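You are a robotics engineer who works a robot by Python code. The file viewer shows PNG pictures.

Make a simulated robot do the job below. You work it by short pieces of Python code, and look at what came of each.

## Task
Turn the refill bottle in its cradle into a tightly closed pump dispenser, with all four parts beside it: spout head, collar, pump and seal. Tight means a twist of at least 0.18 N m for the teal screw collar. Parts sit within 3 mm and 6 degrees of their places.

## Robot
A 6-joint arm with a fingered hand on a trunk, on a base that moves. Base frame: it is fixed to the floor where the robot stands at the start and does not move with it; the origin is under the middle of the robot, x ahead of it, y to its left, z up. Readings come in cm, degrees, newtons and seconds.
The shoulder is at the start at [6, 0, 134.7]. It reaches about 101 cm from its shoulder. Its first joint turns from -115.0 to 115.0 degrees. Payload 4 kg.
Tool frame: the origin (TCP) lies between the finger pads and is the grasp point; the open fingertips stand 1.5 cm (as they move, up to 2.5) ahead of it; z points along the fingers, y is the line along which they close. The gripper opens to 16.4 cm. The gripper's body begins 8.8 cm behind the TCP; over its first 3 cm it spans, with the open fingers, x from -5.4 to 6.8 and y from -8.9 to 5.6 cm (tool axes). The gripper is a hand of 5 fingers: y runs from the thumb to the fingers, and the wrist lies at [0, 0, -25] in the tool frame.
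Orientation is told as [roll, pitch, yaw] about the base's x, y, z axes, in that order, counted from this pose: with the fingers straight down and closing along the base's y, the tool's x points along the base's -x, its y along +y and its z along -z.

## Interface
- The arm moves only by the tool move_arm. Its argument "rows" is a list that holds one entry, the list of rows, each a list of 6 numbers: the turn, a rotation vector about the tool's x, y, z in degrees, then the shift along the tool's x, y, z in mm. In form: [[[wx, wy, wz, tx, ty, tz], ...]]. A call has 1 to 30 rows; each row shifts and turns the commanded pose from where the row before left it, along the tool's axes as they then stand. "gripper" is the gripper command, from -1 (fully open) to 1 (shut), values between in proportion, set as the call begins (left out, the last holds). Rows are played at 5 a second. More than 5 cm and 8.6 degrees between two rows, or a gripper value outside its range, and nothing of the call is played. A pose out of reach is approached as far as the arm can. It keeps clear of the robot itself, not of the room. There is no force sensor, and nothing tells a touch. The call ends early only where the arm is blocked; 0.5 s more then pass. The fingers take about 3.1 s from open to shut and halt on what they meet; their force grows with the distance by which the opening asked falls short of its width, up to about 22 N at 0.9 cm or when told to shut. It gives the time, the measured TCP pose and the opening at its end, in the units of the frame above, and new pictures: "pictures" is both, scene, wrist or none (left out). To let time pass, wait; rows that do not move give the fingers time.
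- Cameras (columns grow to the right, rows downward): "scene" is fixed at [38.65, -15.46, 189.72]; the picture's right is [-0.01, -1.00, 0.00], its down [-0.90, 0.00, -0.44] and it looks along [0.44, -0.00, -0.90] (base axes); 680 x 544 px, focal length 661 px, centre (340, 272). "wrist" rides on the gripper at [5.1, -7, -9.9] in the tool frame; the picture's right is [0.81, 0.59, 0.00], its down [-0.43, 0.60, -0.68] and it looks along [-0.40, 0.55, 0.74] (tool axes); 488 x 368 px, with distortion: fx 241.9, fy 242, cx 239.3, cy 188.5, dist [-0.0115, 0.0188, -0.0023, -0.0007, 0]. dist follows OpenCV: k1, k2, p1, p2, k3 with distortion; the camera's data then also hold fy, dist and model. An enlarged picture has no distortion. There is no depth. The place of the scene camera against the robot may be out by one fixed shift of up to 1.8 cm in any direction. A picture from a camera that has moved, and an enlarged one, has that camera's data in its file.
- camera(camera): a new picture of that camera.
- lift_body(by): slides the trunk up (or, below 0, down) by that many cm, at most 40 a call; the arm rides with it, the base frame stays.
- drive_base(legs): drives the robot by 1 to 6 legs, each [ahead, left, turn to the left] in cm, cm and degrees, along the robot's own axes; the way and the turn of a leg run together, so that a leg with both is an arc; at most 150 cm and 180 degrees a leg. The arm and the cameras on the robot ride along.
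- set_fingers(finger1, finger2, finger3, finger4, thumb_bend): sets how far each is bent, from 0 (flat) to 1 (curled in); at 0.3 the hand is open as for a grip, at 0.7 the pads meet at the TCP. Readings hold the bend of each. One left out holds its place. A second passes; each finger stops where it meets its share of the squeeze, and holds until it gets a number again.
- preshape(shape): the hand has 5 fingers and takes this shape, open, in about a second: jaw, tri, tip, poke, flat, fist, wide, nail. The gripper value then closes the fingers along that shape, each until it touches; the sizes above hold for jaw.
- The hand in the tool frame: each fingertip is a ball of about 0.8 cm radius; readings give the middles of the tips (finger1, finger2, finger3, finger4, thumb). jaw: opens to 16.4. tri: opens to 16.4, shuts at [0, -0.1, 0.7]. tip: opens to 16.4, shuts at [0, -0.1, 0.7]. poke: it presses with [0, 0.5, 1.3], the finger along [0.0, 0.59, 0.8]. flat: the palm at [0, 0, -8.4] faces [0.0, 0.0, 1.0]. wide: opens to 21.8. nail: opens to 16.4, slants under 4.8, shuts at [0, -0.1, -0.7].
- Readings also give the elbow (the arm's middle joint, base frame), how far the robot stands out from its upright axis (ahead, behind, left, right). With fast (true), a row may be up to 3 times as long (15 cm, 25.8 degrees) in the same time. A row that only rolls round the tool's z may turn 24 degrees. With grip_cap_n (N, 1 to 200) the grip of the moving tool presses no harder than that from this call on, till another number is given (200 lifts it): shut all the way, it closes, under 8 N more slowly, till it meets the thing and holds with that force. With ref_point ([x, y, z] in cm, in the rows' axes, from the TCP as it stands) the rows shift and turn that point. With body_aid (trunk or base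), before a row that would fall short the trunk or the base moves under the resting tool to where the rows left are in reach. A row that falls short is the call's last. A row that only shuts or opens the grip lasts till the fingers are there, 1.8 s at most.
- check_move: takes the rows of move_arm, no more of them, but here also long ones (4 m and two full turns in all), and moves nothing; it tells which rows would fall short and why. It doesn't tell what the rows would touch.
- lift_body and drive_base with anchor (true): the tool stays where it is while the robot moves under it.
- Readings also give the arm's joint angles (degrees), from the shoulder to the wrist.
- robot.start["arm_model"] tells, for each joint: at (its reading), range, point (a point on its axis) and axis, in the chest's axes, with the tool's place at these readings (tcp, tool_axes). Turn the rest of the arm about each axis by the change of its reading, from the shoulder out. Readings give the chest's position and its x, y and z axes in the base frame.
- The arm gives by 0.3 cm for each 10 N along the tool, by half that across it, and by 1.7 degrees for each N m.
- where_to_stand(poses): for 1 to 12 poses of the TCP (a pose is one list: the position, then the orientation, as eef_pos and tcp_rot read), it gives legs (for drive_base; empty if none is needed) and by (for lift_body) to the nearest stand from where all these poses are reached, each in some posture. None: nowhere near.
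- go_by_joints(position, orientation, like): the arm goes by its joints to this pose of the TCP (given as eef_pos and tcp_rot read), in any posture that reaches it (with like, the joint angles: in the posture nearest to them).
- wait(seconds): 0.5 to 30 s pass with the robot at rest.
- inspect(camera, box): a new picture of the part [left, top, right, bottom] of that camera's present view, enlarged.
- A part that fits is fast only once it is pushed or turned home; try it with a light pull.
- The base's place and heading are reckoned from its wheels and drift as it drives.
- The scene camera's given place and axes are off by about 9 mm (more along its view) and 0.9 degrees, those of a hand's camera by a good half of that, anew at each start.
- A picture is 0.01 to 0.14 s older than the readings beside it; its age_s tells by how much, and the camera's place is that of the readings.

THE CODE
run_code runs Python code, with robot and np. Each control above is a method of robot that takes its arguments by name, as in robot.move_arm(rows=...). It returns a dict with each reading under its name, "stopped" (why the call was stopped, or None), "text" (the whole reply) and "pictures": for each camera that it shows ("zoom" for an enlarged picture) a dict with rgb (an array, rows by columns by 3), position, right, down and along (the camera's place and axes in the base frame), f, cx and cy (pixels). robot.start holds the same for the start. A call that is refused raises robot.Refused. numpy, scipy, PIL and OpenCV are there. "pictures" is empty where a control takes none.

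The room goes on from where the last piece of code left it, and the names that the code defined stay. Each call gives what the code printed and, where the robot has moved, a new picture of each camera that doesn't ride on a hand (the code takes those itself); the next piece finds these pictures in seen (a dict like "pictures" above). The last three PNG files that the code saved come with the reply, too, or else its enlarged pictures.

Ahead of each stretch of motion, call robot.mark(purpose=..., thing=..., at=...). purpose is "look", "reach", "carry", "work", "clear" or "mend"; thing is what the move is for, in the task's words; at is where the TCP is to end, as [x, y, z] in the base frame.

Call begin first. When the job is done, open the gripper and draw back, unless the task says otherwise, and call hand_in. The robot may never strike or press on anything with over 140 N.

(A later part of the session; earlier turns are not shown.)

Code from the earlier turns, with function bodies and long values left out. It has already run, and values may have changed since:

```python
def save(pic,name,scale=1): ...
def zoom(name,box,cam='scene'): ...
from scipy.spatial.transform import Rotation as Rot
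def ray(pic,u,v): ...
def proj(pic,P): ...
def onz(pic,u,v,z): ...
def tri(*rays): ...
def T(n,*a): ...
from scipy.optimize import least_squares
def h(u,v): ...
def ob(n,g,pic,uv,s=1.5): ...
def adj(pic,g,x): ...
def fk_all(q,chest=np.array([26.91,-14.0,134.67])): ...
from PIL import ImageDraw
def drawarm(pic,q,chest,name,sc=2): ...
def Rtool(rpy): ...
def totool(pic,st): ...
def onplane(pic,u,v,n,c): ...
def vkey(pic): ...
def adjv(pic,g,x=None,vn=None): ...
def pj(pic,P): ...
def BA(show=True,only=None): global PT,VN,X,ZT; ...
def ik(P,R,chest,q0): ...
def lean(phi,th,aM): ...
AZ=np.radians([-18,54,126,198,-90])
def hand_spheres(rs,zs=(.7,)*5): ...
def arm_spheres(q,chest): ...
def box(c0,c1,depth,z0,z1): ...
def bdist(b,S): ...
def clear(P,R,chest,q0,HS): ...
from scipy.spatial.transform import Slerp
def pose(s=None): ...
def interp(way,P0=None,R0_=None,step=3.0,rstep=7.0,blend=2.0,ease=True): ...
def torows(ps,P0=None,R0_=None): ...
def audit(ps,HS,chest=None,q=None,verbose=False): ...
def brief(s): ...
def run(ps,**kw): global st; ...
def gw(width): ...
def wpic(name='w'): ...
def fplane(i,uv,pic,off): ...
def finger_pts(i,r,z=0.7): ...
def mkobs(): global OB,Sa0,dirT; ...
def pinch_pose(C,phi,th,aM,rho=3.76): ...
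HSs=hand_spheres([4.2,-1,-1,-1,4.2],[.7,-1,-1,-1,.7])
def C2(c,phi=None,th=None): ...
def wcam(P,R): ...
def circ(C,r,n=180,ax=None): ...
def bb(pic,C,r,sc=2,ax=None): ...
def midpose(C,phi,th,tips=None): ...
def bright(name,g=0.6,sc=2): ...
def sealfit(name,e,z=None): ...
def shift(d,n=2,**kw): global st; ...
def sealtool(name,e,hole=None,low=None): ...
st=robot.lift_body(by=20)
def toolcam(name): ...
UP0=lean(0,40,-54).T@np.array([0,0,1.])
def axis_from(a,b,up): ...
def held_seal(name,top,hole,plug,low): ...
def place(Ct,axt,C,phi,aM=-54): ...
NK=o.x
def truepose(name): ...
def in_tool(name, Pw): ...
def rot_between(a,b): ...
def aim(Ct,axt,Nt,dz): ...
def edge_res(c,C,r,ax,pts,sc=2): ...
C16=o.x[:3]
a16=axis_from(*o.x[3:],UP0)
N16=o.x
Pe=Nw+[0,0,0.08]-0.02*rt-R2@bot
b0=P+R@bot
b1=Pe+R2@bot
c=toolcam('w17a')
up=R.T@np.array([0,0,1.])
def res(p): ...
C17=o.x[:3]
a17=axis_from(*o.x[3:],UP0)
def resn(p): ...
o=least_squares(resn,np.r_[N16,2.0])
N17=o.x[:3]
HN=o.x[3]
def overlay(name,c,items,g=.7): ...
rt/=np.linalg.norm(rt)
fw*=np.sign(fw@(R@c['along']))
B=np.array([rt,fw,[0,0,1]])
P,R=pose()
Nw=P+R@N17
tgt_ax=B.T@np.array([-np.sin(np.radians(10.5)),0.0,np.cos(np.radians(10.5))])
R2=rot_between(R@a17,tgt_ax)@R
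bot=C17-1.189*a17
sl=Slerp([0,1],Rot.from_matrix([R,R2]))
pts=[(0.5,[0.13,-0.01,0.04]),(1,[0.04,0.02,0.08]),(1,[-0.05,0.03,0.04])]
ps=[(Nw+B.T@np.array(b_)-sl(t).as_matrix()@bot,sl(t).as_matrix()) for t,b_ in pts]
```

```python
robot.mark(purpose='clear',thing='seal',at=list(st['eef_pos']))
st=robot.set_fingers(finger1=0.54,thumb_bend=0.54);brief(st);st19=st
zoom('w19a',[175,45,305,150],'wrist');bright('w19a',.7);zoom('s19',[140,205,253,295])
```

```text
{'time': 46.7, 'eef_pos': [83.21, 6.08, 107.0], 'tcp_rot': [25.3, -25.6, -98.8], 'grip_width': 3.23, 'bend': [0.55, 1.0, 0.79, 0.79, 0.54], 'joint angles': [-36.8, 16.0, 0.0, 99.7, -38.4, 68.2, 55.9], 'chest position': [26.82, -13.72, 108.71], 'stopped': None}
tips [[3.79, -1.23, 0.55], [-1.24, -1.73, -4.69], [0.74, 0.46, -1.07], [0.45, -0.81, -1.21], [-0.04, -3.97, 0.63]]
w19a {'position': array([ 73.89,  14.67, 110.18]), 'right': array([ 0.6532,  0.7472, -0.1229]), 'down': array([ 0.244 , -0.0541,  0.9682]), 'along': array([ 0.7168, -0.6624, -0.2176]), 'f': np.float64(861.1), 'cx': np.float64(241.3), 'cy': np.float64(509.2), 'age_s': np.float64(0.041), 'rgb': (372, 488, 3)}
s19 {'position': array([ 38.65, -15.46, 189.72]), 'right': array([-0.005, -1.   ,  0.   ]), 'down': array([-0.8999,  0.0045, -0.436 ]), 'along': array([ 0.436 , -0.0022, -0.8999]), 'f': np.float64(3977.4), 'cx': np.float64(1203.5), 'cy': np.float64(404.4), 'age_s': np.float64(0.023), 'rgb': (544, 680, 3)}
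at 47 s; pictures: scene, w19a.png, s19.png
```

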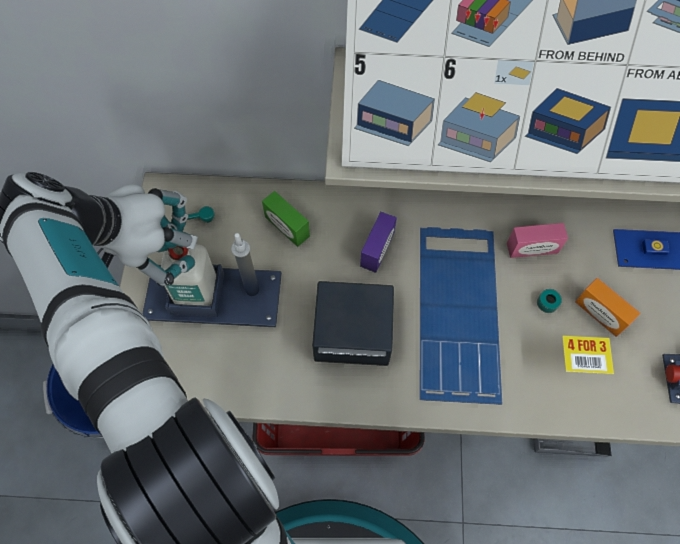

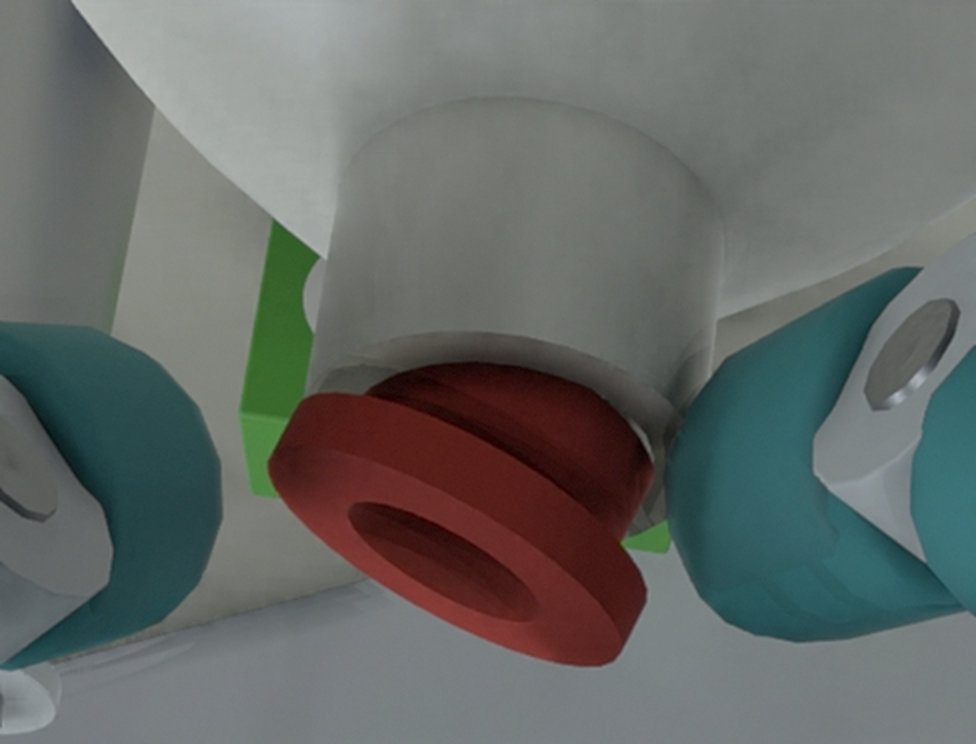

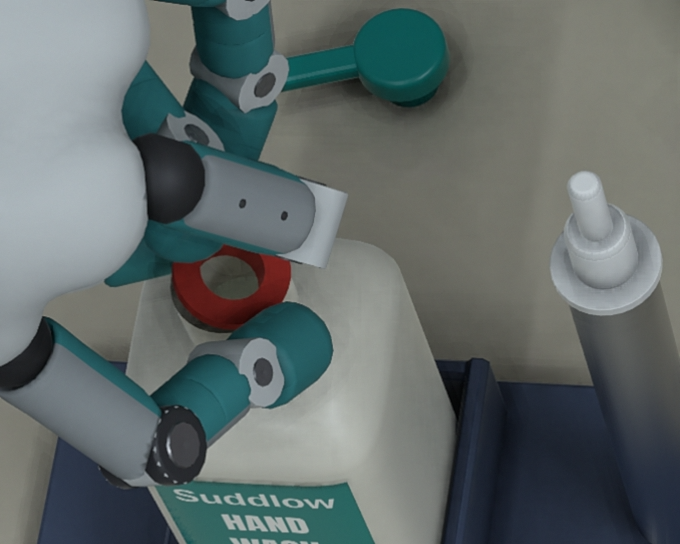

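```python
c=toolcam('w19a');P,R=truepose('w19a');up=R.T@np.array([0,0,1.])
def res(p):
    ax=axis_from(p[3],p[4],UP0);C=p[:3]
    return np.r_[edge_res(c,C,1.373,ax,[(269,468),(290,510),(350,566),(430,612),(520,651),(590,666),(617,655),(300,447),(380,462),(480,512),(570,585)]),edge_res(c,C,.751,ax,[(347,515),(380,502),(450,528),(538,605),(510,620)]),edge_res(c,C-.394*ax,1.373,ax,[(320,393),(380,400),(480,440),(580,510),(640,575)])]
o=least_squares(res,np.r_[C17,-27,0]);C19=o.x[:3];a19=axis_from(*o.x[3:],UP0);print(o.x,np.round(o.fun,1))
def resn(p):
    return np.r_[edge_res(c,p[:3],NK[3],up,[(470,331),(380,345),(320,385),(560,349),(640,393)]),edge_res(c,p[:3],NK[4],up,[(470,362),(400,372),(560,379),(630,420)]),edge_res(c,p[:3]-HN*up,NK[3],up,[(510,96),(400,125),(620,120),(700,185)]),bb(c,p[:3]-HN*up,NK[3],ax=up)[:2]-[338,723]]
o=least_squares(resn,N17);N19=o.x[:3];print(o.x,np.round(o.fun,1))
overlay('w19a',c,[(C19,1.373,a19,'yellow'),(C19,.751,a19,'yellow'),(C19-.394*a19,1.373,a19,'yellow'),(C19-1.189*a19,1.022,a19,'lime'),(N19,NK[3],up,'blue'),(N19,NK[4],up,'cyan'),(N19-HN*up,NK[3],up,'blue')])
print('right,fwd,up: top',B@R@(C19-N19),'plug',B@R@(C19-1.189*a19-N19),'axis',np.degrees(B@R@a19))
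for t in np.array(st['fingertips'])[[0,4]]: print('tip',B@R@(t-N19))
print('neck world',P+R@N19,pose()[0]+pose()[1]@N19)
```

```text
[  1.59020142  -2.33515772   0.8487859  -29.66729768  -2.59513262] [ 1.5 -1.1 -3.1  0.8  1.9  0.5 -0.8  1.8 -1.9 -0.7  5.4 -0.6 -0.5 -2.  -0.7  0.2 -0.4 -0.2 -1.2  1.4 -1.4]
[ 2.24983277 -2.5576822   1.32083679] [-2.2  0.9  5.2  2.5 10.4 -2.6 -3.4 -0.1  0.9 -5.1  1.8 -4.9  0.4 -3.   1.4]
right,fwd,up: top [-0.31300172  0.19753524  0.75529627] plug [ 0.10113163  0.05301982 -0.34984167] axis [-19.95634382   6.96393879  53.25461715]
tip [ 2.10132009 -0.29511485  0.47582094]
tip [-2.57799122 -0.23169082  1.00772605]
neck world [ 81.65387534   7.26640691 103.96116827] [ 81.64190343   7.37586064 103.965216  ]
at 47 s; pictures: w19a.png
```

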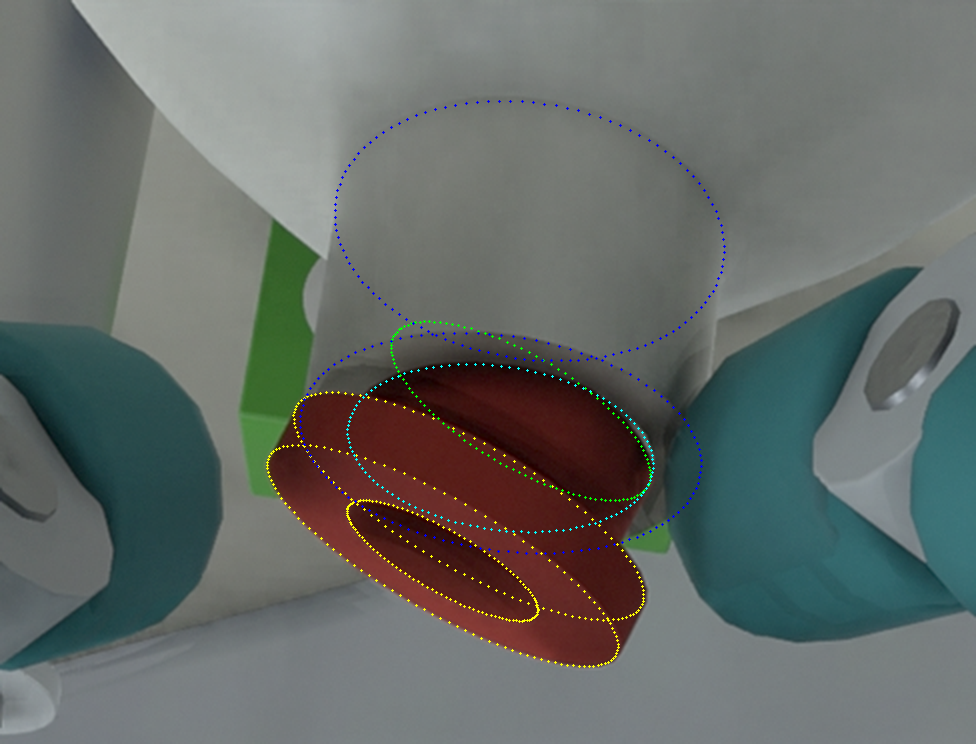

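```python
P,R=pose();Nw=P+R@N19;NW=Nw.copy()
phiB=np.degrees(np.arctan2(-fw[1],-fw[0]));print(phiB)
RP=lean(phiB,33,-54)
def tipT(i,bend): 
    r_=2.87+(0.6-bend)*20.4;return np.array([r_*np.cos(AZ[i]),r_*np.sin(AZ[i]),.66])
mid=(tipT(0,.65)+tipT(4,.65))/2
def at(b_): return (NW+B.T@np.array(b_)-RP@mid,RP)
g=at([-.3,-.2,2.55])
ps=interp([(P+(g[0]-P)*.5+0.15*rt+[0,0,.15],Slerp([0,1],Rot.from_matrix([R,RP]))(.5).as_matrix()),g],step=.8,rstep=3)
for p_,r_ in ps: print([np.round(B@(p_+r_@tipT(i,.543)-NW),2) for i in(0,4)])
robot.mark(purpose='reach',thing='seal',at=np.round(g[0],1).tolist())
run(ps)
st=robot.set_fingers(finger1=0.65,thumb_bend=0.65);brief(st);st20=st
zoom('w20a',[175,70,305,200],'wrist');bright('w20a',.7)
```

```text
138.95244216631517
[array([ 2.16, -0.5 ,  0.61]), array([-2.56, -0.51,  1.1 ])]
[array([ 2.18, -0.97,  1.05]), array([-2.55, -0.98,  1.34])]
[array([ 2.13, -1.45,  1.43]), array([-2.61, -1.45,  1.53])]
[array([ 2.07, -1.68,  1.59]), array([-2.67, -1.68,  1.59])]
{'time': 48.1, 'eef_pos': [81.76, 6.76, 107.84], 'tcp_rot': [27.5, -18.7, -99.7], 'grip_width': 3.28, 'bend': [0.54, 1.0, 0.79, 0.79, 0.54], 'joint angles': [-36.9, 10.7, 0.0, 104.5, -36.6, 62.8, 58.8], 'chest position': [26.81, -13.74, 108.71], 'stopped': None}
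tips [[3.94, -1.15, 0.73], [-1.24, -1.73, -4.69], [0.74, 0.46, -1.07], [0.45, -0.81, -1.21], [-0.04, -3.97, 0.63]]
err [-0.21  0.07 -0.04] [ 0.01  0.21 -0.08]
{'time': 49.4, 'eef_pos': [81.76, 6.77, 107.83], 'tcp_rot': [27.4, -18.8, -99.7], 'grip_width': 2.72, 'bend': [0.57, 1.0, 0.79, 0.79, 0.59], 'joint angles': [-36.9, 10.7, 0.0, 104.5, -36.6, 62.8, 58.8], 'chest position': [26.81, -13.74, 108.71], 'stopped': None}
tips [[3.29, -1.12, 0.76], [-1.24, -1.73, -4.69], [0.74, 0.46, -1.07], [0.45, -0.81, -1.21], [0.01, -3.65, 1.01]]
w20a {'position': array([ 72.44,  15.17, 111.4 ]), 'right': array([ 0.6573,  0.7535, -0.0046]), 'down': array([ 0.193 , -0.1625,  0.9676]), 'along': array([ 0.7284, -0.637 , -0.2523]), 'f': np.float64(694.1), 'cx': np.float64(241.8), 'cy': np.float64(339.2), 'age_s': np.float64(0.026), 'rgb': (372, 488, 3)}
at 49 s; pictures: scene, w20a.png
```

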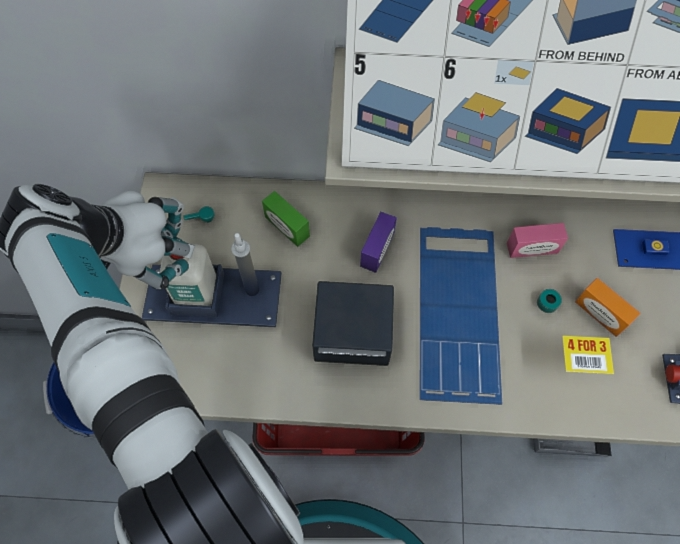

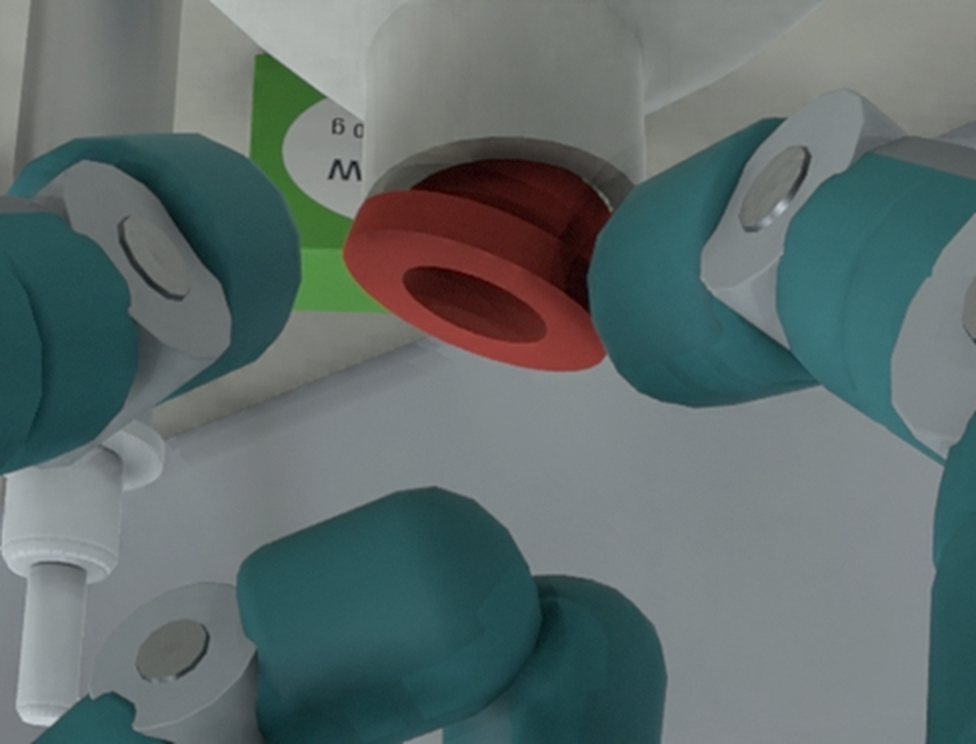

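```python
st=robot.wait(seconds=1.5);brief(st)
zoom('w21a',[175,70,305,200],'wrist');bright('w21a',.7)
```

```text
{'time': 50.9, 'eef_pos': [81.76, 6.78, 107.84], 'tcp_rot': [27.4, -18.8, -99.7], 'grip_width': 1.43, 'bend': [0.6, 1.0, 0.79, 0.79, 0.64], 'joint angles': [-36.9, 10.7, 0.0, 104.5, -36.6, 62.8, 58.8], 'chest position': [26.81, -13.73, 108.71], 'stopped': None}
tips [[2.57, -0.89, 0.72], [-1.24, -1.73, -4.69], [0.74, 0.46, -1.07], [0.45, -0.81, -1.21], [0.06, -2.22, 0.69]]
w21a {'position': array([ 72.44,  15.18, 111.41]), 'right': array([ 0.6573,  0.7536, -0.0045]), 'down': array([ 0.1929, -0.1626,  0.9676]), 'along': array([ 0.7285, -0.6369, -0.2523]), 'f': np.float64(694.1), 'cx': np.float64(241.8), 'cy': np.float64(339.2), 'age_s': np.float64(0.027), 'rgb': (372, 488, 3)}
at 51 s; pictures: scene, w21a.png
```

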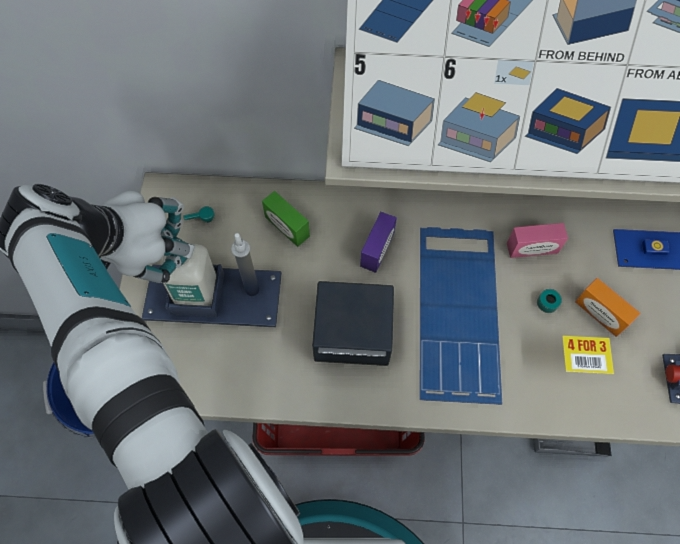

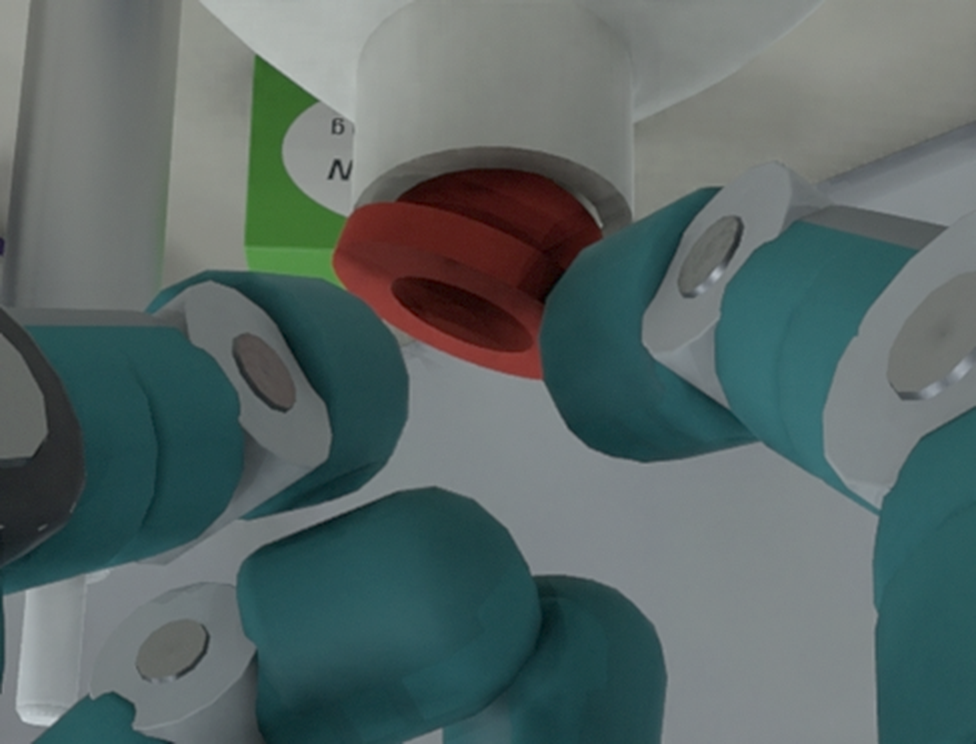

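```python
robot.mark(purpose='reach',thing='seal',at=(pose()[0]+[0,0,.5]).round(1).tolist())
shift([0,0,.5],n=3,grip_cap_n=12);st22=st
zoom('w22a',[175,70,305,200],'wrist');bright('w22a',.7)
```

```text
{'time': 51.8, 'eef_pos': [81.87, 6.66, 108.36], 'tcp_rot': [27.4, -18.7, -99.6], 'grip_width': 0.67, 'bend': [0.64, 1.0, 0.79, 0.8, 0.66], 'joint angles': [-36.8, 10.4, 0.0, 104.1, -36.4, 63.3, 58.3], 'chest position': [26.8, -13.74, 108.71], 'stopped': None}
tips [[2.01, -0.64, 0.68], [-1.24, -1.73, -4.69], [0.87, 0.3, -1.09], [0.63, -0.79, -1.21], [0.02, -1.45, 0.31]]
moved [ 0.11 -0.12  0.52]
w22a {'position': array([ 72.49,  14.9 , 112.05]), 'right': array([ 0.658 ,  0.753 , -0.0049]), 'down': array([ 0.1938, -0.1631,  0.9674]), 'along': array([ 0.7276, -0.6375, -0.2533]), 'f': np.float64(694.1), 'cx': np.float64(241.8), 'cy': np.float64(339.2), 'age_s': np.float64(0.037), 'rgb': (372, 488, 3)}
at 52 s; pictures: scene, w22a.png
```

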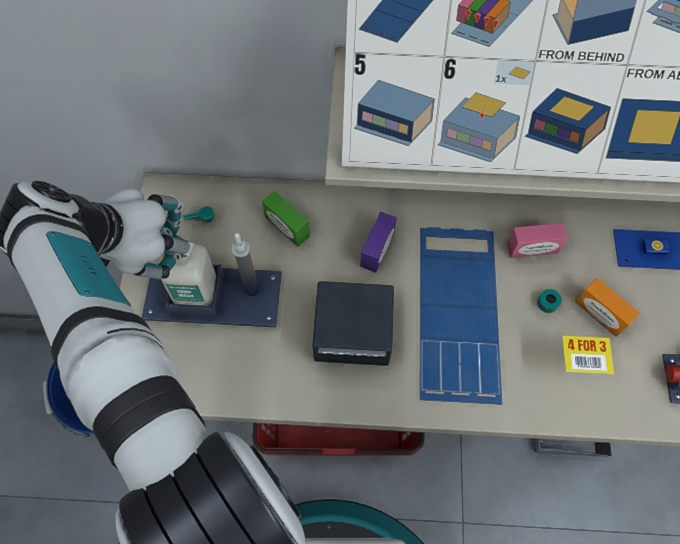

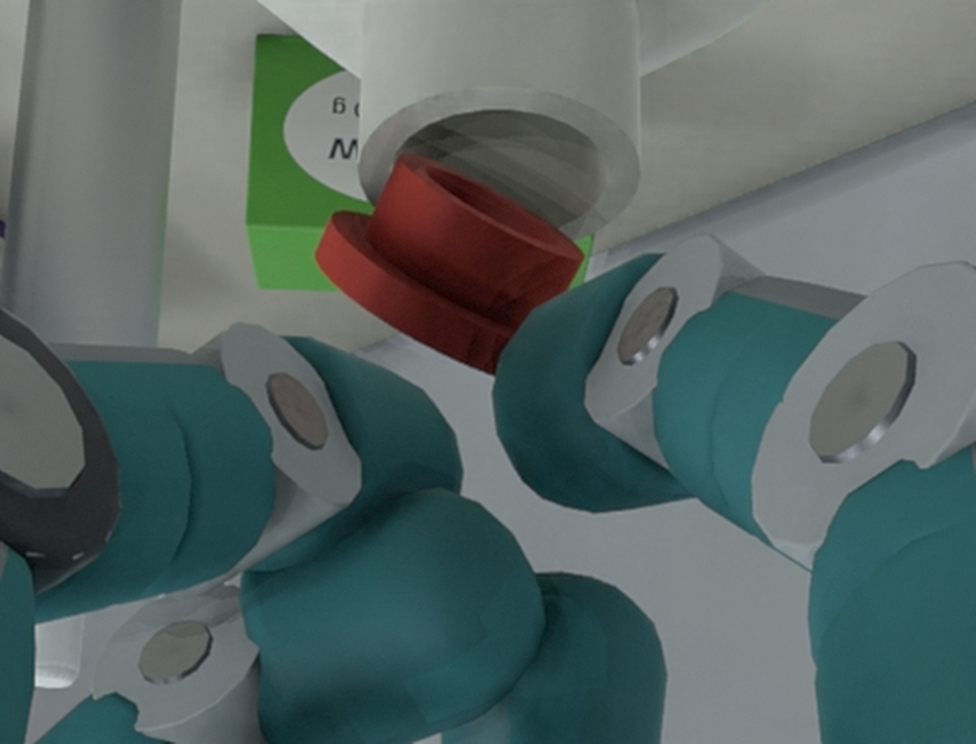

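```python
zoom('w23a',[175,60,305,190],'wrist');bright('w23a',.7);zoom('s23',[140,205,253,295]);wpic('w23')
```

```text
w23a {'position': array([ 72.5 ,  14.9 , 112.03]), 'right': array([ 0.658 ,  0.753 , -0.0051]), 'down': array([ 0.194 , -0.163 ,  0.9674]), 'along': array([ 0.7276, -0.6375, -0.2533]), 'f': np.float64(694.6), 'cx': np.float64(241.8), 'cy': np.float64(367.8), 'age_s': np.float64(0.024), 'rgb': (372, 488, 3)}
s23 {'position': array([ 38.65, -15.46, 189.72]), 'right': array([-0.005, -1.   ,  0.   ]), 'down': array([-0.8999,  0.0045, -0.436 ]), 'along': array([ 0.436 , -0.0022, -0.8999]), 'f': np.float64(3977.4), 'cx': np.float64(1203.5), 'cy': np.float64(404.4), 'age_s': np.float64(0.039), 'rgb': (544, 680, 3)}
at 52 s; pictures: w23a.png, s23.png, w23.png
```

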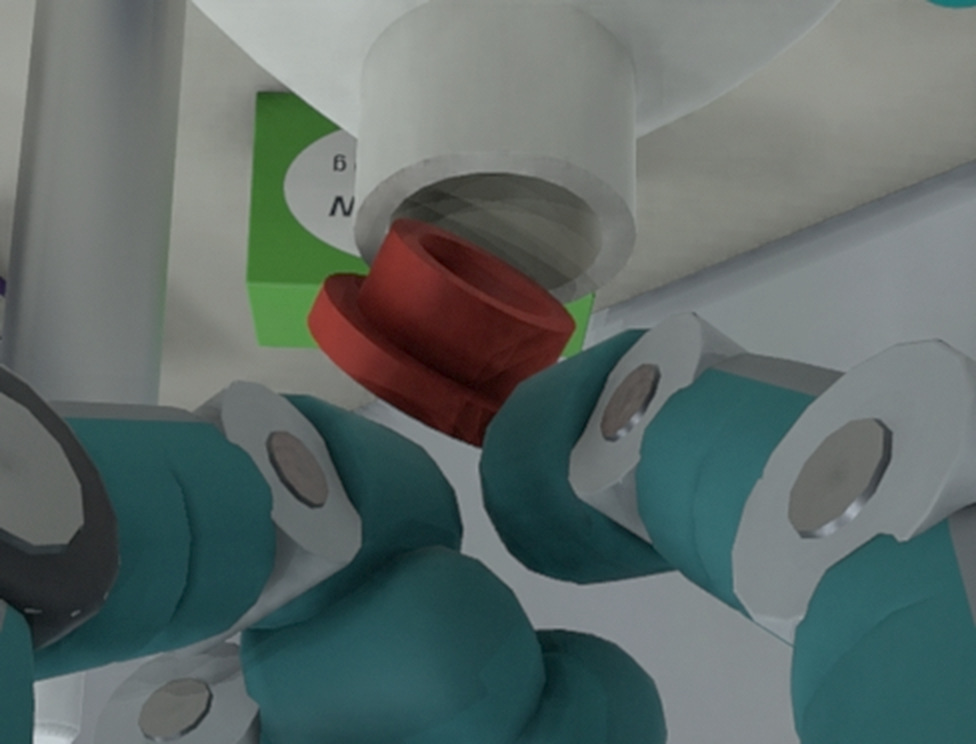

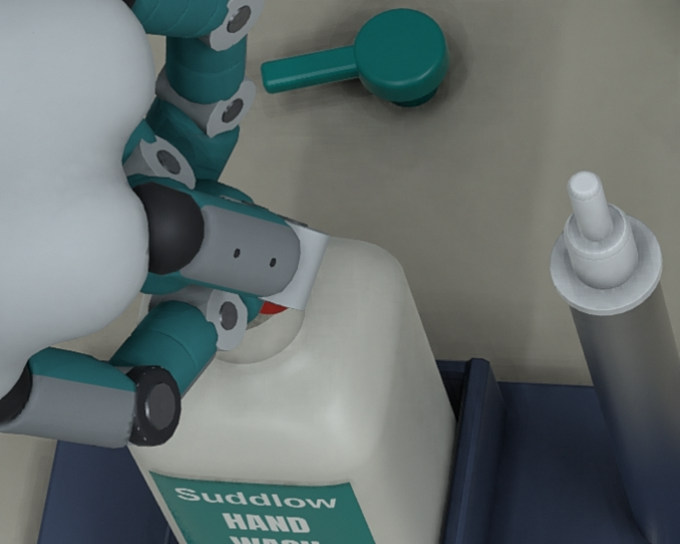

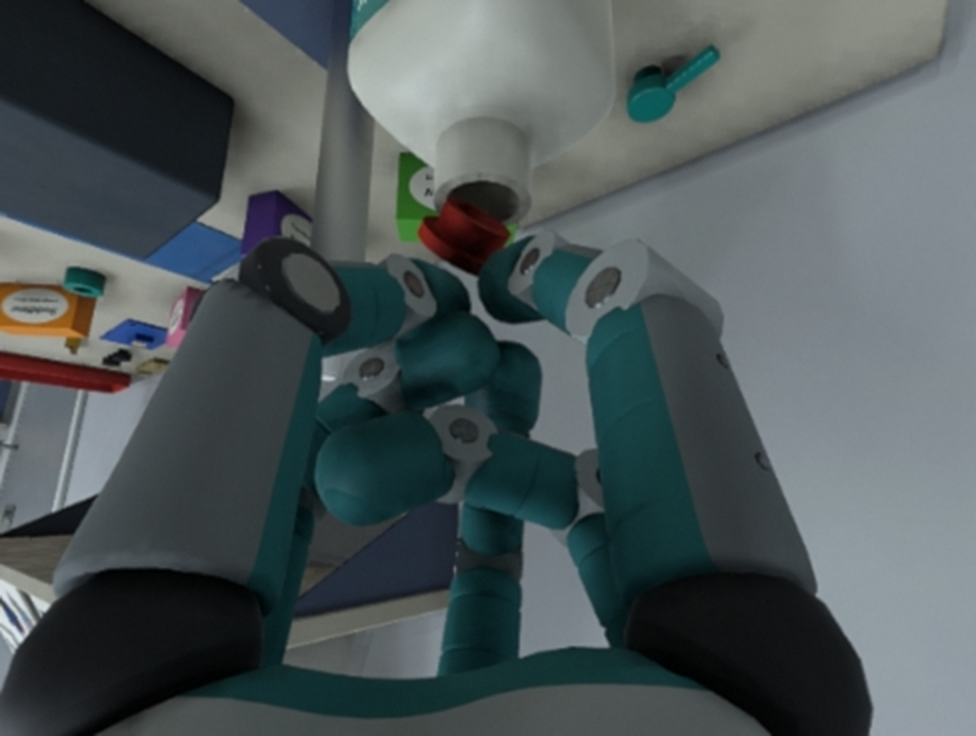

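```python
c=toolcam('w23a');P,R=truepose('w23a');up=R.T@np.array([0,0,1.])
def axB(t,a): return R.T@B.T@np.array([np.sin(t)*np.cos(a),np.sin(t)*np.sin(a),np.cos(t)])
def res(p):
    ax=axB(p[3],p[4]);C=p[:3]
    return np.r_[edge_res(c,C-1.189*ax,1.022,ax,[(394,228),(410,218),(480,247),(560,303),(575,328),(560,336),(480,302),(410,252)]),edge_res(c,C-1.189*ax,.751,ax,[(420,240),(432,235),(500,270),(545,315),(470,285)]),edge_res(c,C-.394*ax,1.373,ax,[(325,282),(342,273),(332,310),(380,355),(450,398)]),edge_res(c,C,1.373,ax,[(308,320),(330,360),(400,410),(478,444)])]
o=least_squares(res,np.r_[R.T@(NW+B.T@[-.7,.9,1.3]-P),1.0,2.1]);C23=o.x[:3];a23=axB(*o.x[3:]);print(o.x,np.degrees(o.x[3:]),np.round(o.fun,1))
def resn(p):
    return np.r_[edge_res(c,p[:3],NK[3],up,[(500,151),(420,163),(365,203),(354,240),(580,167),(636,235),(610,284)]),edge_res(c,p[:3],NK[4],up,[(495,173),(420,191),(570,191),(601,240),(575,280)])]
o=least_squares(resn,R.T@(NW-P));N23=o.x[:3];print(o.x,np.round(o.fun,1))
overlay('w23a',c,[(C23,1.373,a23,'yellow'),(C23-1.189*a23,.751,a23,'lime'),(C23-.394*a23,1.373,a23,'yellow'),(C23-1.189*a23,1.022,a23,'lime'),(N23,NK[3],up,'blue'),(N23,NK[4],up,'cyan')])
print('right,fwd,up: top',B@R@(C23-N23),'com',B@R@(C23-.47*a23-N23),'plug',B@R@(C23-1.189*a23-N23),'axis',B@R@a23)
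for t in np.array(st['fingertips']): print('tip',B@R@(t-N23))
print('neck',B@(P+R@N23-NW))
```

```text
[ 0.65660788 -1.55264354  2.8146877   0.92246322  2.21260152] [ 52.85324922 126.77272911] [-1.7  2.3  0.3  0.2  0.2  2.7  0.  -0.5 -2.7  0.2 -4.  -2.9 -2.5  0.1 -0.6  3.2  3.4  3.8  0.2  0.5 -2.3 -4.7]
[ 1.91161789 -2.15193908  3.34051675] [ 0.7  0.1  0.9 -0.4 -0.3 -0.1 -1.1 -0.6 -0.5 -0.7  1.4  0.1]
right,fwd,up: top [-0.65917563  0.74380474  1.10586774] com [-0.43490443  0.44371757  0.82205421] plug [-0.09181722 -0.01535195  0.38787989] axis [-0.47717276  0.63848334  0.60385858]
tip [ 0.98325353 -0.4534601   2.86383914]
tip [-2.25768817 -2.49357274  7.95517858]
tip [ 0.62407156 -0.20564997  5.12783526]
tip [-0.21082824 -0.89566374  4.83300766]
tip [-1.10035649 -0.22448507  3.46320524]
neck [-0.12252271  0.19227967  0.04787354]
at 52 s; pictures: w23a.png
```

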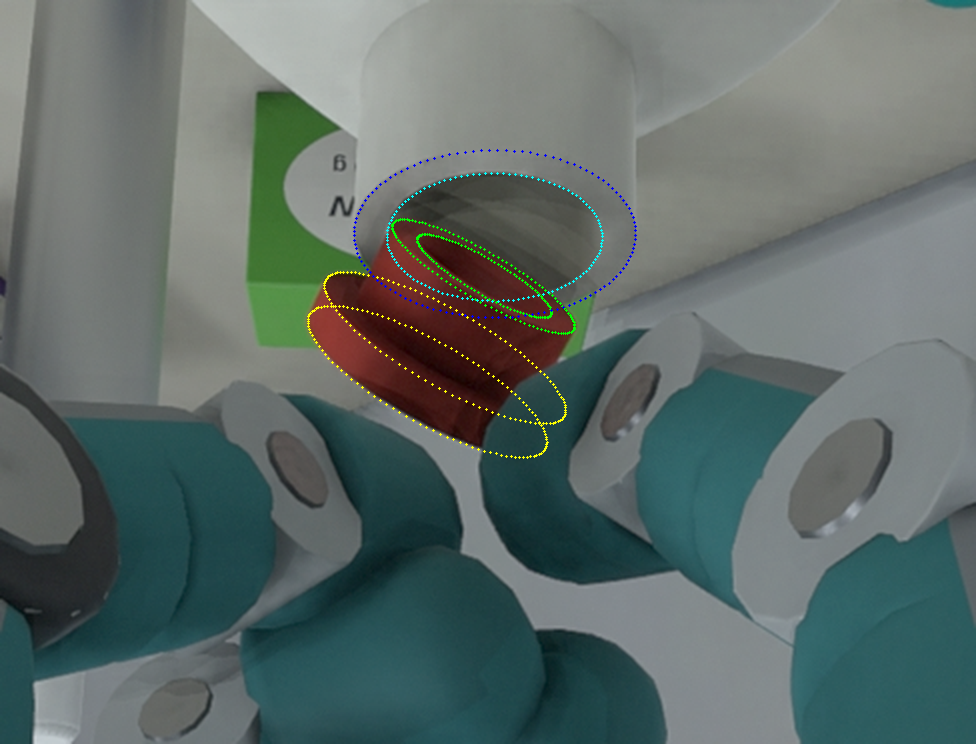

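```python
for nm,bends,vis in[('w23a',(.65,.66),[(590,470),(352,520)]),('w21a',(.607,.632),[(652,352),(300,385)]),('w10a',(.552,.552),[(762,362),(145,380)]),('w12a',(.565,.572),[(748,390),(175,415)])]:
    cc=toolcam(nm);tp=np.array([tipT(0,bends[0]),tipT(4,bends[1])]);u=(pj(cc,tp)+.5)*2;dep=(tp-cc['position'])@cc['along']
    print(nm,np.round(u),np.round(dep,2),'vis-model cm',np.round((np.array(vis)-u)*dep[:,None]/cc['f']/2,2).tolist())
ring=circ(C23,1.373,ax=a23);t1=tipT(0,.65);d=np.linalg.norm(ring-t1,axis=1);i=d.argmin();print(d[i],(ring[i]-c['position'])@c['along'],B@R@(ring[i]-N23),B@R@(t1-N23))
print(robot.camera(camera='wrist')['text'])
```

```text
w23a [[583. 510.]
 [361. 525.]] [12.8  12.94] vis-model cm [[0.07, -0.36], [-0.08, -0.05]]
w21a [[644. 385.]
 [321. 426.]] [12.31 12.63] vis-model cm [[0.07, -0.29], [-0.19, -0.37]]
w10a [[744. 407.]
 [175. 410.]] [11.68 11.75] vis-model cm [[0.14, -0.35], [-0.24, -0.24]]
w12a [[722. 431.]
 [210. 447.]] [11.83 11.97] vis-model cm [[0.21, -0.33], [-0.29, -0.26]]
1.2501118238378242 13.560261833387013 [0.05608279 0.26616346 2.17609818] [ 0.82100959 -0.29410485  2.99081653]
taken
at 52 s; pictures: none, as the robot has not moved
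```

```python
d=B.T@np.array([0.6*0.9,-0.8*0.9,0.0])
robot.mark(purpose='mend',thing='seal',at=(pose()[0]+d).round(1).tolist())
shift(d,n=6);st24=st
zoom('w24a',[165,65,295,195],'wrist');bright('w24a',.7);zoom('s24',[140,205,253,295])
```

```text
{'time': 53.4, 'eef_pos': [81.74, 7.58, 108.32], 'tcp_rot': [27.5, -18.8, -99.7], 'grip_width': 0.48, 'bend': [0.65, 1.0, 0.79, 0.8, 0.66], 'joint angles': [-37.8, 11.1, 0.0, 103.2, -36.3, 64.0, 58.9], 'chest position': [26.81, -13.73, 108.71], 'stopped': None}
tips [[1.77, -0.6, 0.72], [-1.24, -1.73, -4.69], [0.87, 0.3, -1.09], [0.63, -0.79, -1.21], [0.02, -1.45, 0.31]]
moved [-0.13  0.92 -0.04]
w24a {'position': array([ 72.34,  15.85, 111.91]), 'right': array([ 0.6575,  0.7535, -0.0033]), 'down': array([ 0.1908, -0.1623,  0.9681]), 'along': array([ 0.7289, -0.6371, -0.2505]), 'f': np.float64(694.1), 'cx': np.float64(270.5), 'cy': np.float64(353.5), 'age_s': np.float64(0.028), 'rgb': (372, 488, 3)}
s24 {'position': array([ 38.65, -15.46, 189.72]), 'right': array([-0.005, -1.   ,  0.   ]), 'down': array([-0.8999,  0.0045, -0.436 ]), 'along': array([ 0.436 , -0.0022, -0.8999]), 'f': np.float64(3977.4), 'cx': np.float64(1203.5), 'cy': np.float64(404.4), 'age_s': np.float64(0.043), 'rgb': (544, 680, 3)}
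at 53 s; pictures: scene, w24a.png, s24.png
```

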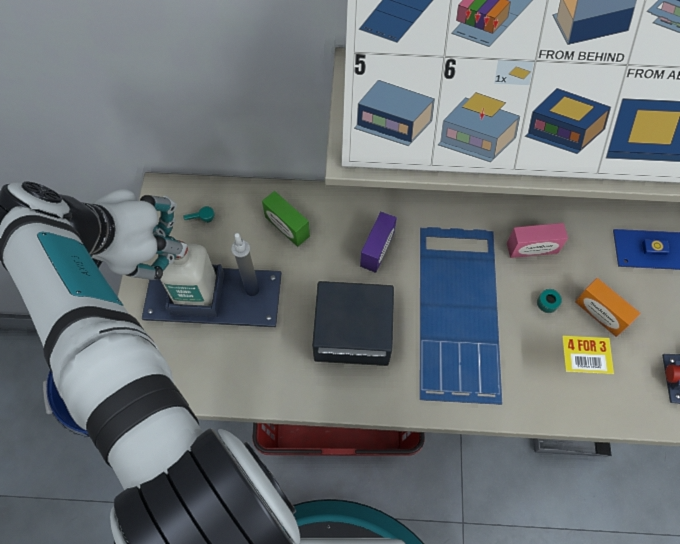

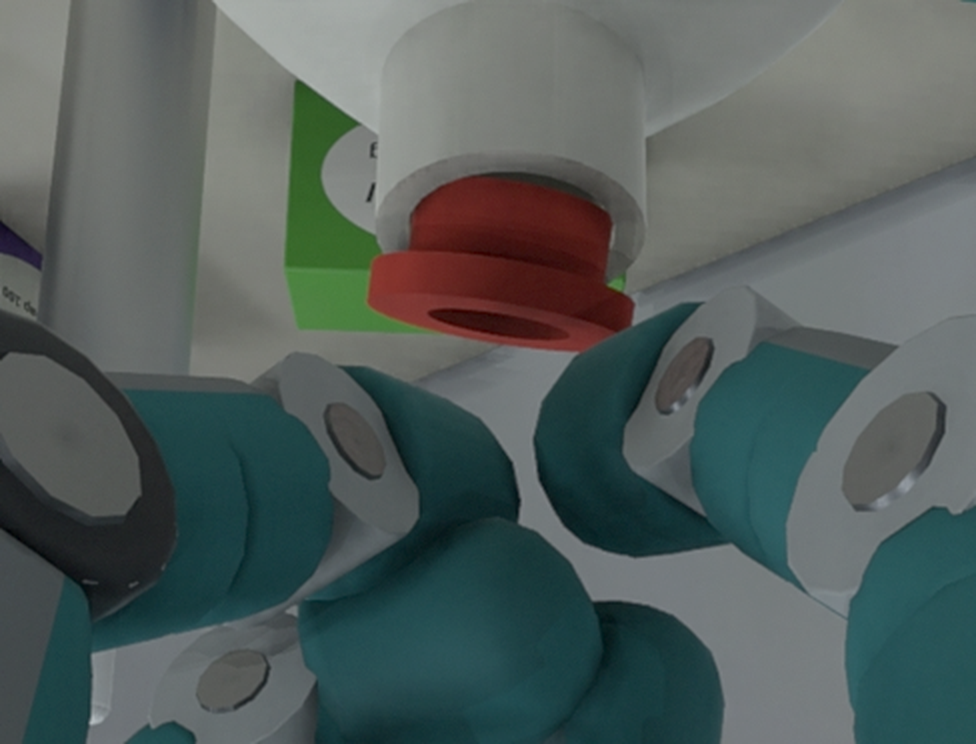

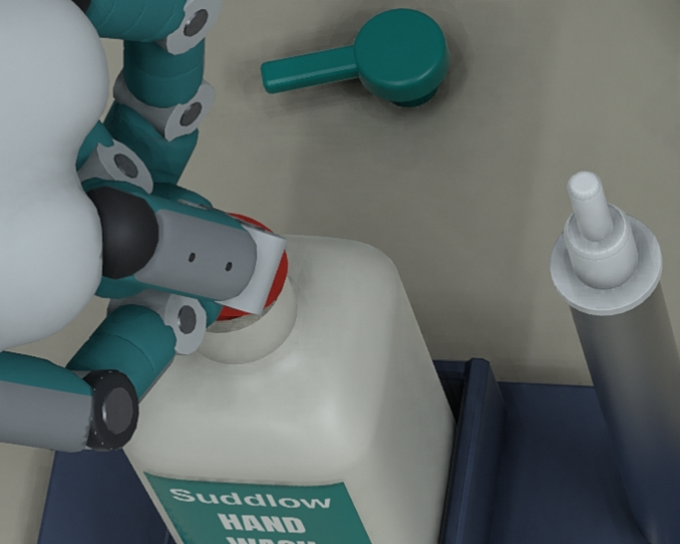

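```python
def fit_seal_neck(name,top,hole,low,nout,nin,init):
    global c,P,R,up
    c=toolcam(name);P,R=truepose(name);up=R.T@np.array([0,0,1.])
    def res(p):
        ax=axB(p[3],p[4]);C=p[:3];N=p[5:8]
        r_=[edge_res(c,C,1.373,ax,top),edge_res(c,C,.751,ax,hole),edge_res(c,C-.394*ax,1.373,ax,low),edge_res(c,N,NK[3],up,nout)]
        if nin: r_.append(edge_res(c,N,NK[4],up,nin))
        r_.append((B@R@(C-1.0*ax-N))[:2]/.08)
        return np.concatenate(r_)
    N0=R.T@(NW-P);best=None
    for dv_ in(0,.3,-.3):
        N1=N0+dv_*c['down'];o=least_squares(res,np.r_[N1+R.T@B.T@np.array(init[:3]),np.radians(init[3:]),N1])
        if best is None or o.cost<best.cost: best=o
    o=best;C=o.x[:3];ax=axB(*o.x[3:5]);N=o.x[5:]
    print('tilt,az',np.degrees(o.x[3:5]),np.round(o.fun,1));print('top',B@R@(C-N),'plug',B@R@(C-1.189*ax-N),'neck vs NW',B@(P+R@N-NW))
    overlay(name,c,[(C,1.373,ax,'yellow'),(C,.751,ax,'yellow'),(C-.394*ax,1.373,ax,'yellow'),(C-1.189*ax,1.022,ax,'lime'),(N,NK[3],up,'blue'),(N,NK[4],up,'cyan')])
    for t in np.array(st['fingertips'])[[0,4]]: print('tip',B@R@(t-N))
    return C,ax,N
C24,a24,N24=fit_seal_neck('w24a',[(367,297),(385,316),(450,336),(540,350),(580,351),(420,291),(500,296),(580,312)],[(429,316),(470,309),(540,318),(570,333),(520,338)],[(385,255),(450,252),(530,262),(600,281),(630,297)],
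  [(510,152),(430,166),(385,198),(376,230),(590,168),(635,205),(645,240)],[(510,173),(450,182),(412,215),(580,187),(612,225)],[-.1,.3,.8,20,105])
```

```text
tilt,az [ 20.77365641 112.433239  ] [-2.7  0.6  0.1 -0.6  0.2 -0.1 -2.1 -3.  -0.   2.  -0.7 -1.6  0.1  1.   1.6  1.6  1.7  0.4  0.7  0.6 -0.5 -0.2  0.3  1.8 -1.   0.2 -1.   0.6 -2.2  0.1 -0.1
  0. ]
top [-0.14001243  0.32900982  0.8256598 ] plug [ 0.02091533 -0.06078819 -0.28604194] neck vs NW [ 0.07298343  0.10377342 -0.20029364]
tip [ 1.24605116 -0.92814755  3.08900536]
tip [-0.66778553 -0.86659453  3.62429998]
at 53 s; pictures: w24a.png
```

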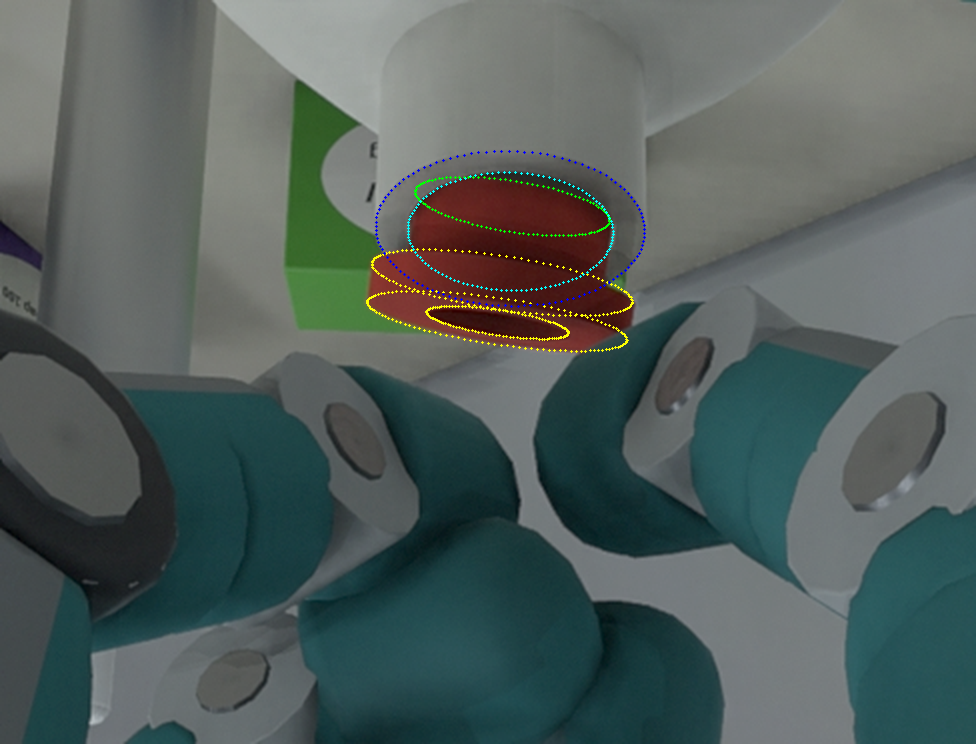

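```python
P,R=pose();t1=np.array([1.77,-0.6,0.70]);Nw=P+R@N24
def tipat(b_): return (Nw+B.T@np.array(b_)-R@t1,R)
ps=[tipat(b_) for b_ in[(.9,-.82,3.0),(.5,-.7,2.8),(.31,-.64,2.5),(.31,-.66,2.2),(.35,-.76,1.9),(.4,-.88,1.6),(.44,-.95,1.35),(.44,-.96,1.25)]]
robot.mark(purpose='work',thing='seal',at=np.round(ps[-1][0],1).tolist())
run(ps);st25=st
zoom('w25a',[185,85,315,215],'wrist');bright('w25a',.7);zoom('s25',[140,205,253,295])
```

```text
{'time': 55.5, 'eef_pos': [81.14, 7.03, 106.5], 'tcp_rot': [27.4, -18.7, -99.7], 'grip_width': 0.38, 'bend': [0.66, 1.0, 0.79, 0.8, 0.66], 'joint angles': [-37.6, 10.9, 0.0, 106.2, -37.2, 61.6, 60.7], 'chest position': [26.79, -13.73, 108.72], 'stopped': None}
tips [[1.66, -0.49, 0.65], [-1.24, -1.73, -4.69], [0.87, 0.3, -1.09], [0.63, -0.79, -1.21], [0.02, -1.45, 0.31]]
err [-0.06  0.05  0.03] [ 0.11  0.08 -0.03]
w25a {'position': array([ 71.72,  15.29, 110.22]), 'right': array([ 0.658 ,  0.753 , -0.0033]), 'down': array([ 0.1911, -0.1628,  0.9679]), 'along': array([ 0.7284, -0.6375, -0.251 ]), 'f': np.float64(693.7), 'cx': np.float64(213.1), 'cy': np.float64(296.2), 'age_s': np.float64(0.046), 'rgb': (372, 488, 3)}
s25 {'position': array([ 38.65, -15.46, 189.72]), 'right': array([-0.005, -1.   ,  0.   ]), 'down': array([-0.8999,  0.0045, -0.436 ]), 'along': array([ 0.436 , -0.0022, -0.8999]), 'f': np.float64(3977.4), 'cx': np.float64(1203.5), 'cy': np.float64(404.4), 'age_s': np.float64(0.028), 'rgb': (544, 680, 3)}
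at 55 s; pictures: scene, w25a.png, s25.png
```

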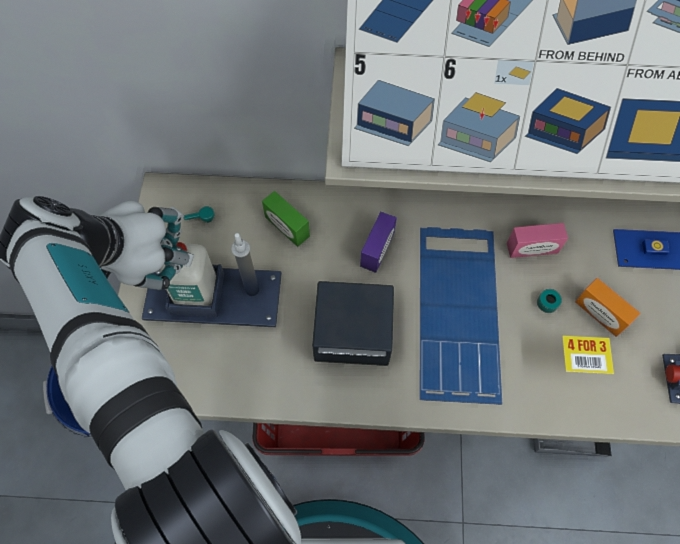

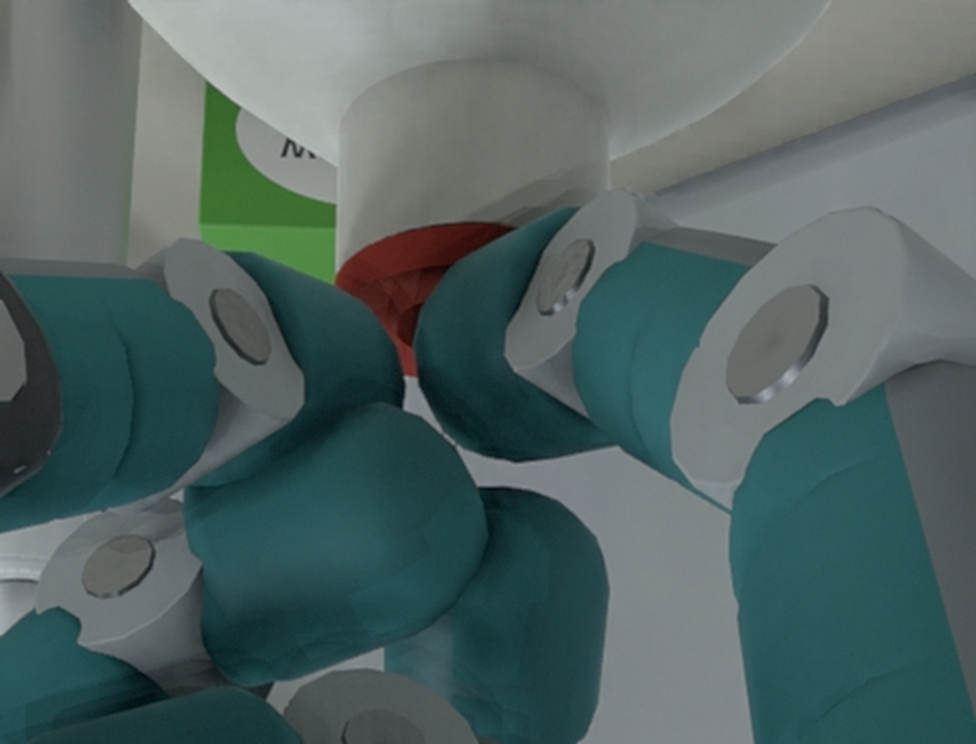

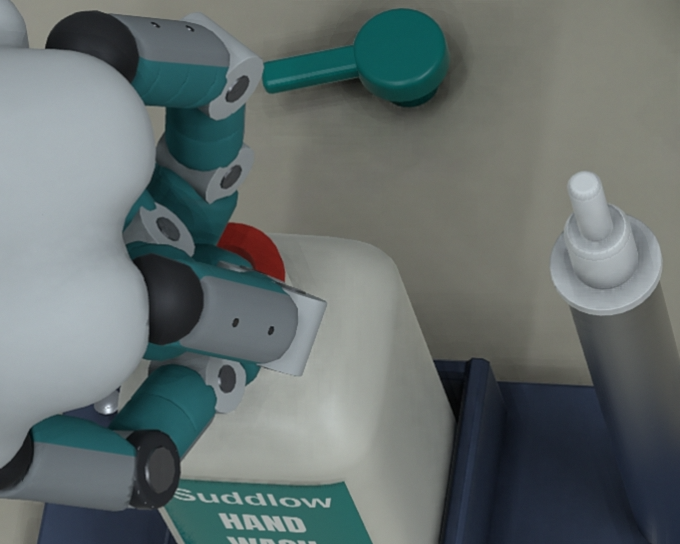

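```python
P,R=pose()
ps=[(P+[0,0,-.12],R),(P+[0,0,-.25],R),(P+[0,0,-.25],R)]
robot.mark(purpose='work',thing='seal',at=np.round(ps[-1][0],1).tolist())
run(ps)
P,R=pose()
ps=[(P+[0,0,dz],R) for dz in(.5,1.5,2.8,3.6)]
robot.mark(purpose='clear',thing='seal',at=np.round(ps[-1][0],1).tolist())
run(ps);st26=st
zoom('w26a',[185,40,315,140],'wrist');bright('w26a',.8);zoom('w26b',[110,100,250,240],'wrist');bright('w26b',.8);zoom('s26',[140,205,253,295])
```

```text
{'time': 56.6, 'eef_pos': [81.11, 7.06, 106.47], 'tcp_rot': [27.5, -18.6, -99.7], 'grip_width': 0.37, 'bend': [0.66, 1.0, 0.79, 0.8, 0.66], 'joint angles': [-37.7, 10.9, 0.0, 106.3, -37.2, 61.4, 60.9], 'chest position': [26.77, -13.75, 108.72], 'stopped': None}
tips [[1.66, -0.49, 0.65], [-1.24, -1.73, -4.69], [0.87, 0.3, -1.09], [0.63, -0.79, -1.21], [0.02, -1.45, 0.31]]
err [-0.03  0.03  0.22] [ 0.08 -0.11  0.03]
{'time': 57.8, 'eef_pos': [80.86, 6.94, 109.77], 'tcp_rot': [27.5, -18.6, -99.7], 'grip_width': 0.48, 'bend': [0.65, 1.0, 0.79, 0.8, 0.66], 'joint angles': [-37.7, 8.8, 0.0, 103.8, -35.8, 65.2, 57.8], 'chest position': [26.79, -13.74, 108.71], 'stopped': None}
tips [[1.81, -0.52, 0.67], [-1.24, -1.73, -4.69], [0.87, 0.3, -1.09], [0.63, -0.79, -1.21], [0.02, -1.45, 0.31]]
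err [-0.25 -0.12 -0.3 ] [0. 0. 0.]
w26a {'position': array([ 71.62,  15.32, 113.47]), 'right': array([ 0.6581,  0.7529, -0.0023]), 'down': array([ 0.1909, -0.164 ,  0.9678]), 'along': array([ 0.7283, -0.6374, -0.2517]), 'f': np.float64(903.6), 'cx': np.float64(203.8), 'cy': np.float64(553.0), 'age_s': np.float64(0.03), 'rgb': (372, 488, 3)}
w26b {'position': array([ 71.62,  15.32, 113.47]), 'right': array([ 0.6581,  0.7529, -0.0023]), 'down': array([ 0.1909, -0.164 ,  0.9678]), 'along': array([ 0.7283, -0.6374, -0.2517]), 'f': np.float64(643.3), 'cx': np.float64(401.8), 'cy': np.float64(234.8), 'age_s': np.float64(0.03), 'rgb': (372, 488, 3)}
s26 {'position': array([ 38.65, -15.46, 189.72]), 'right': array([-0.005, -1.   ,  0.   ]), 'down': array([-0.8999,  0.0045, -0.436 ]), 'along': array([ 0.436 , -0.0022, -0.8999]), 'f': np.float64(3977.4), 'cx': np.float64(1203.5), 'cy': np.float64(404.4), 'age_s': np.float64(0.046), 'rgb': (544, 680, 3)}
at 58 s; pictures: scene, w26a.png, w26b.png, s26.png
```

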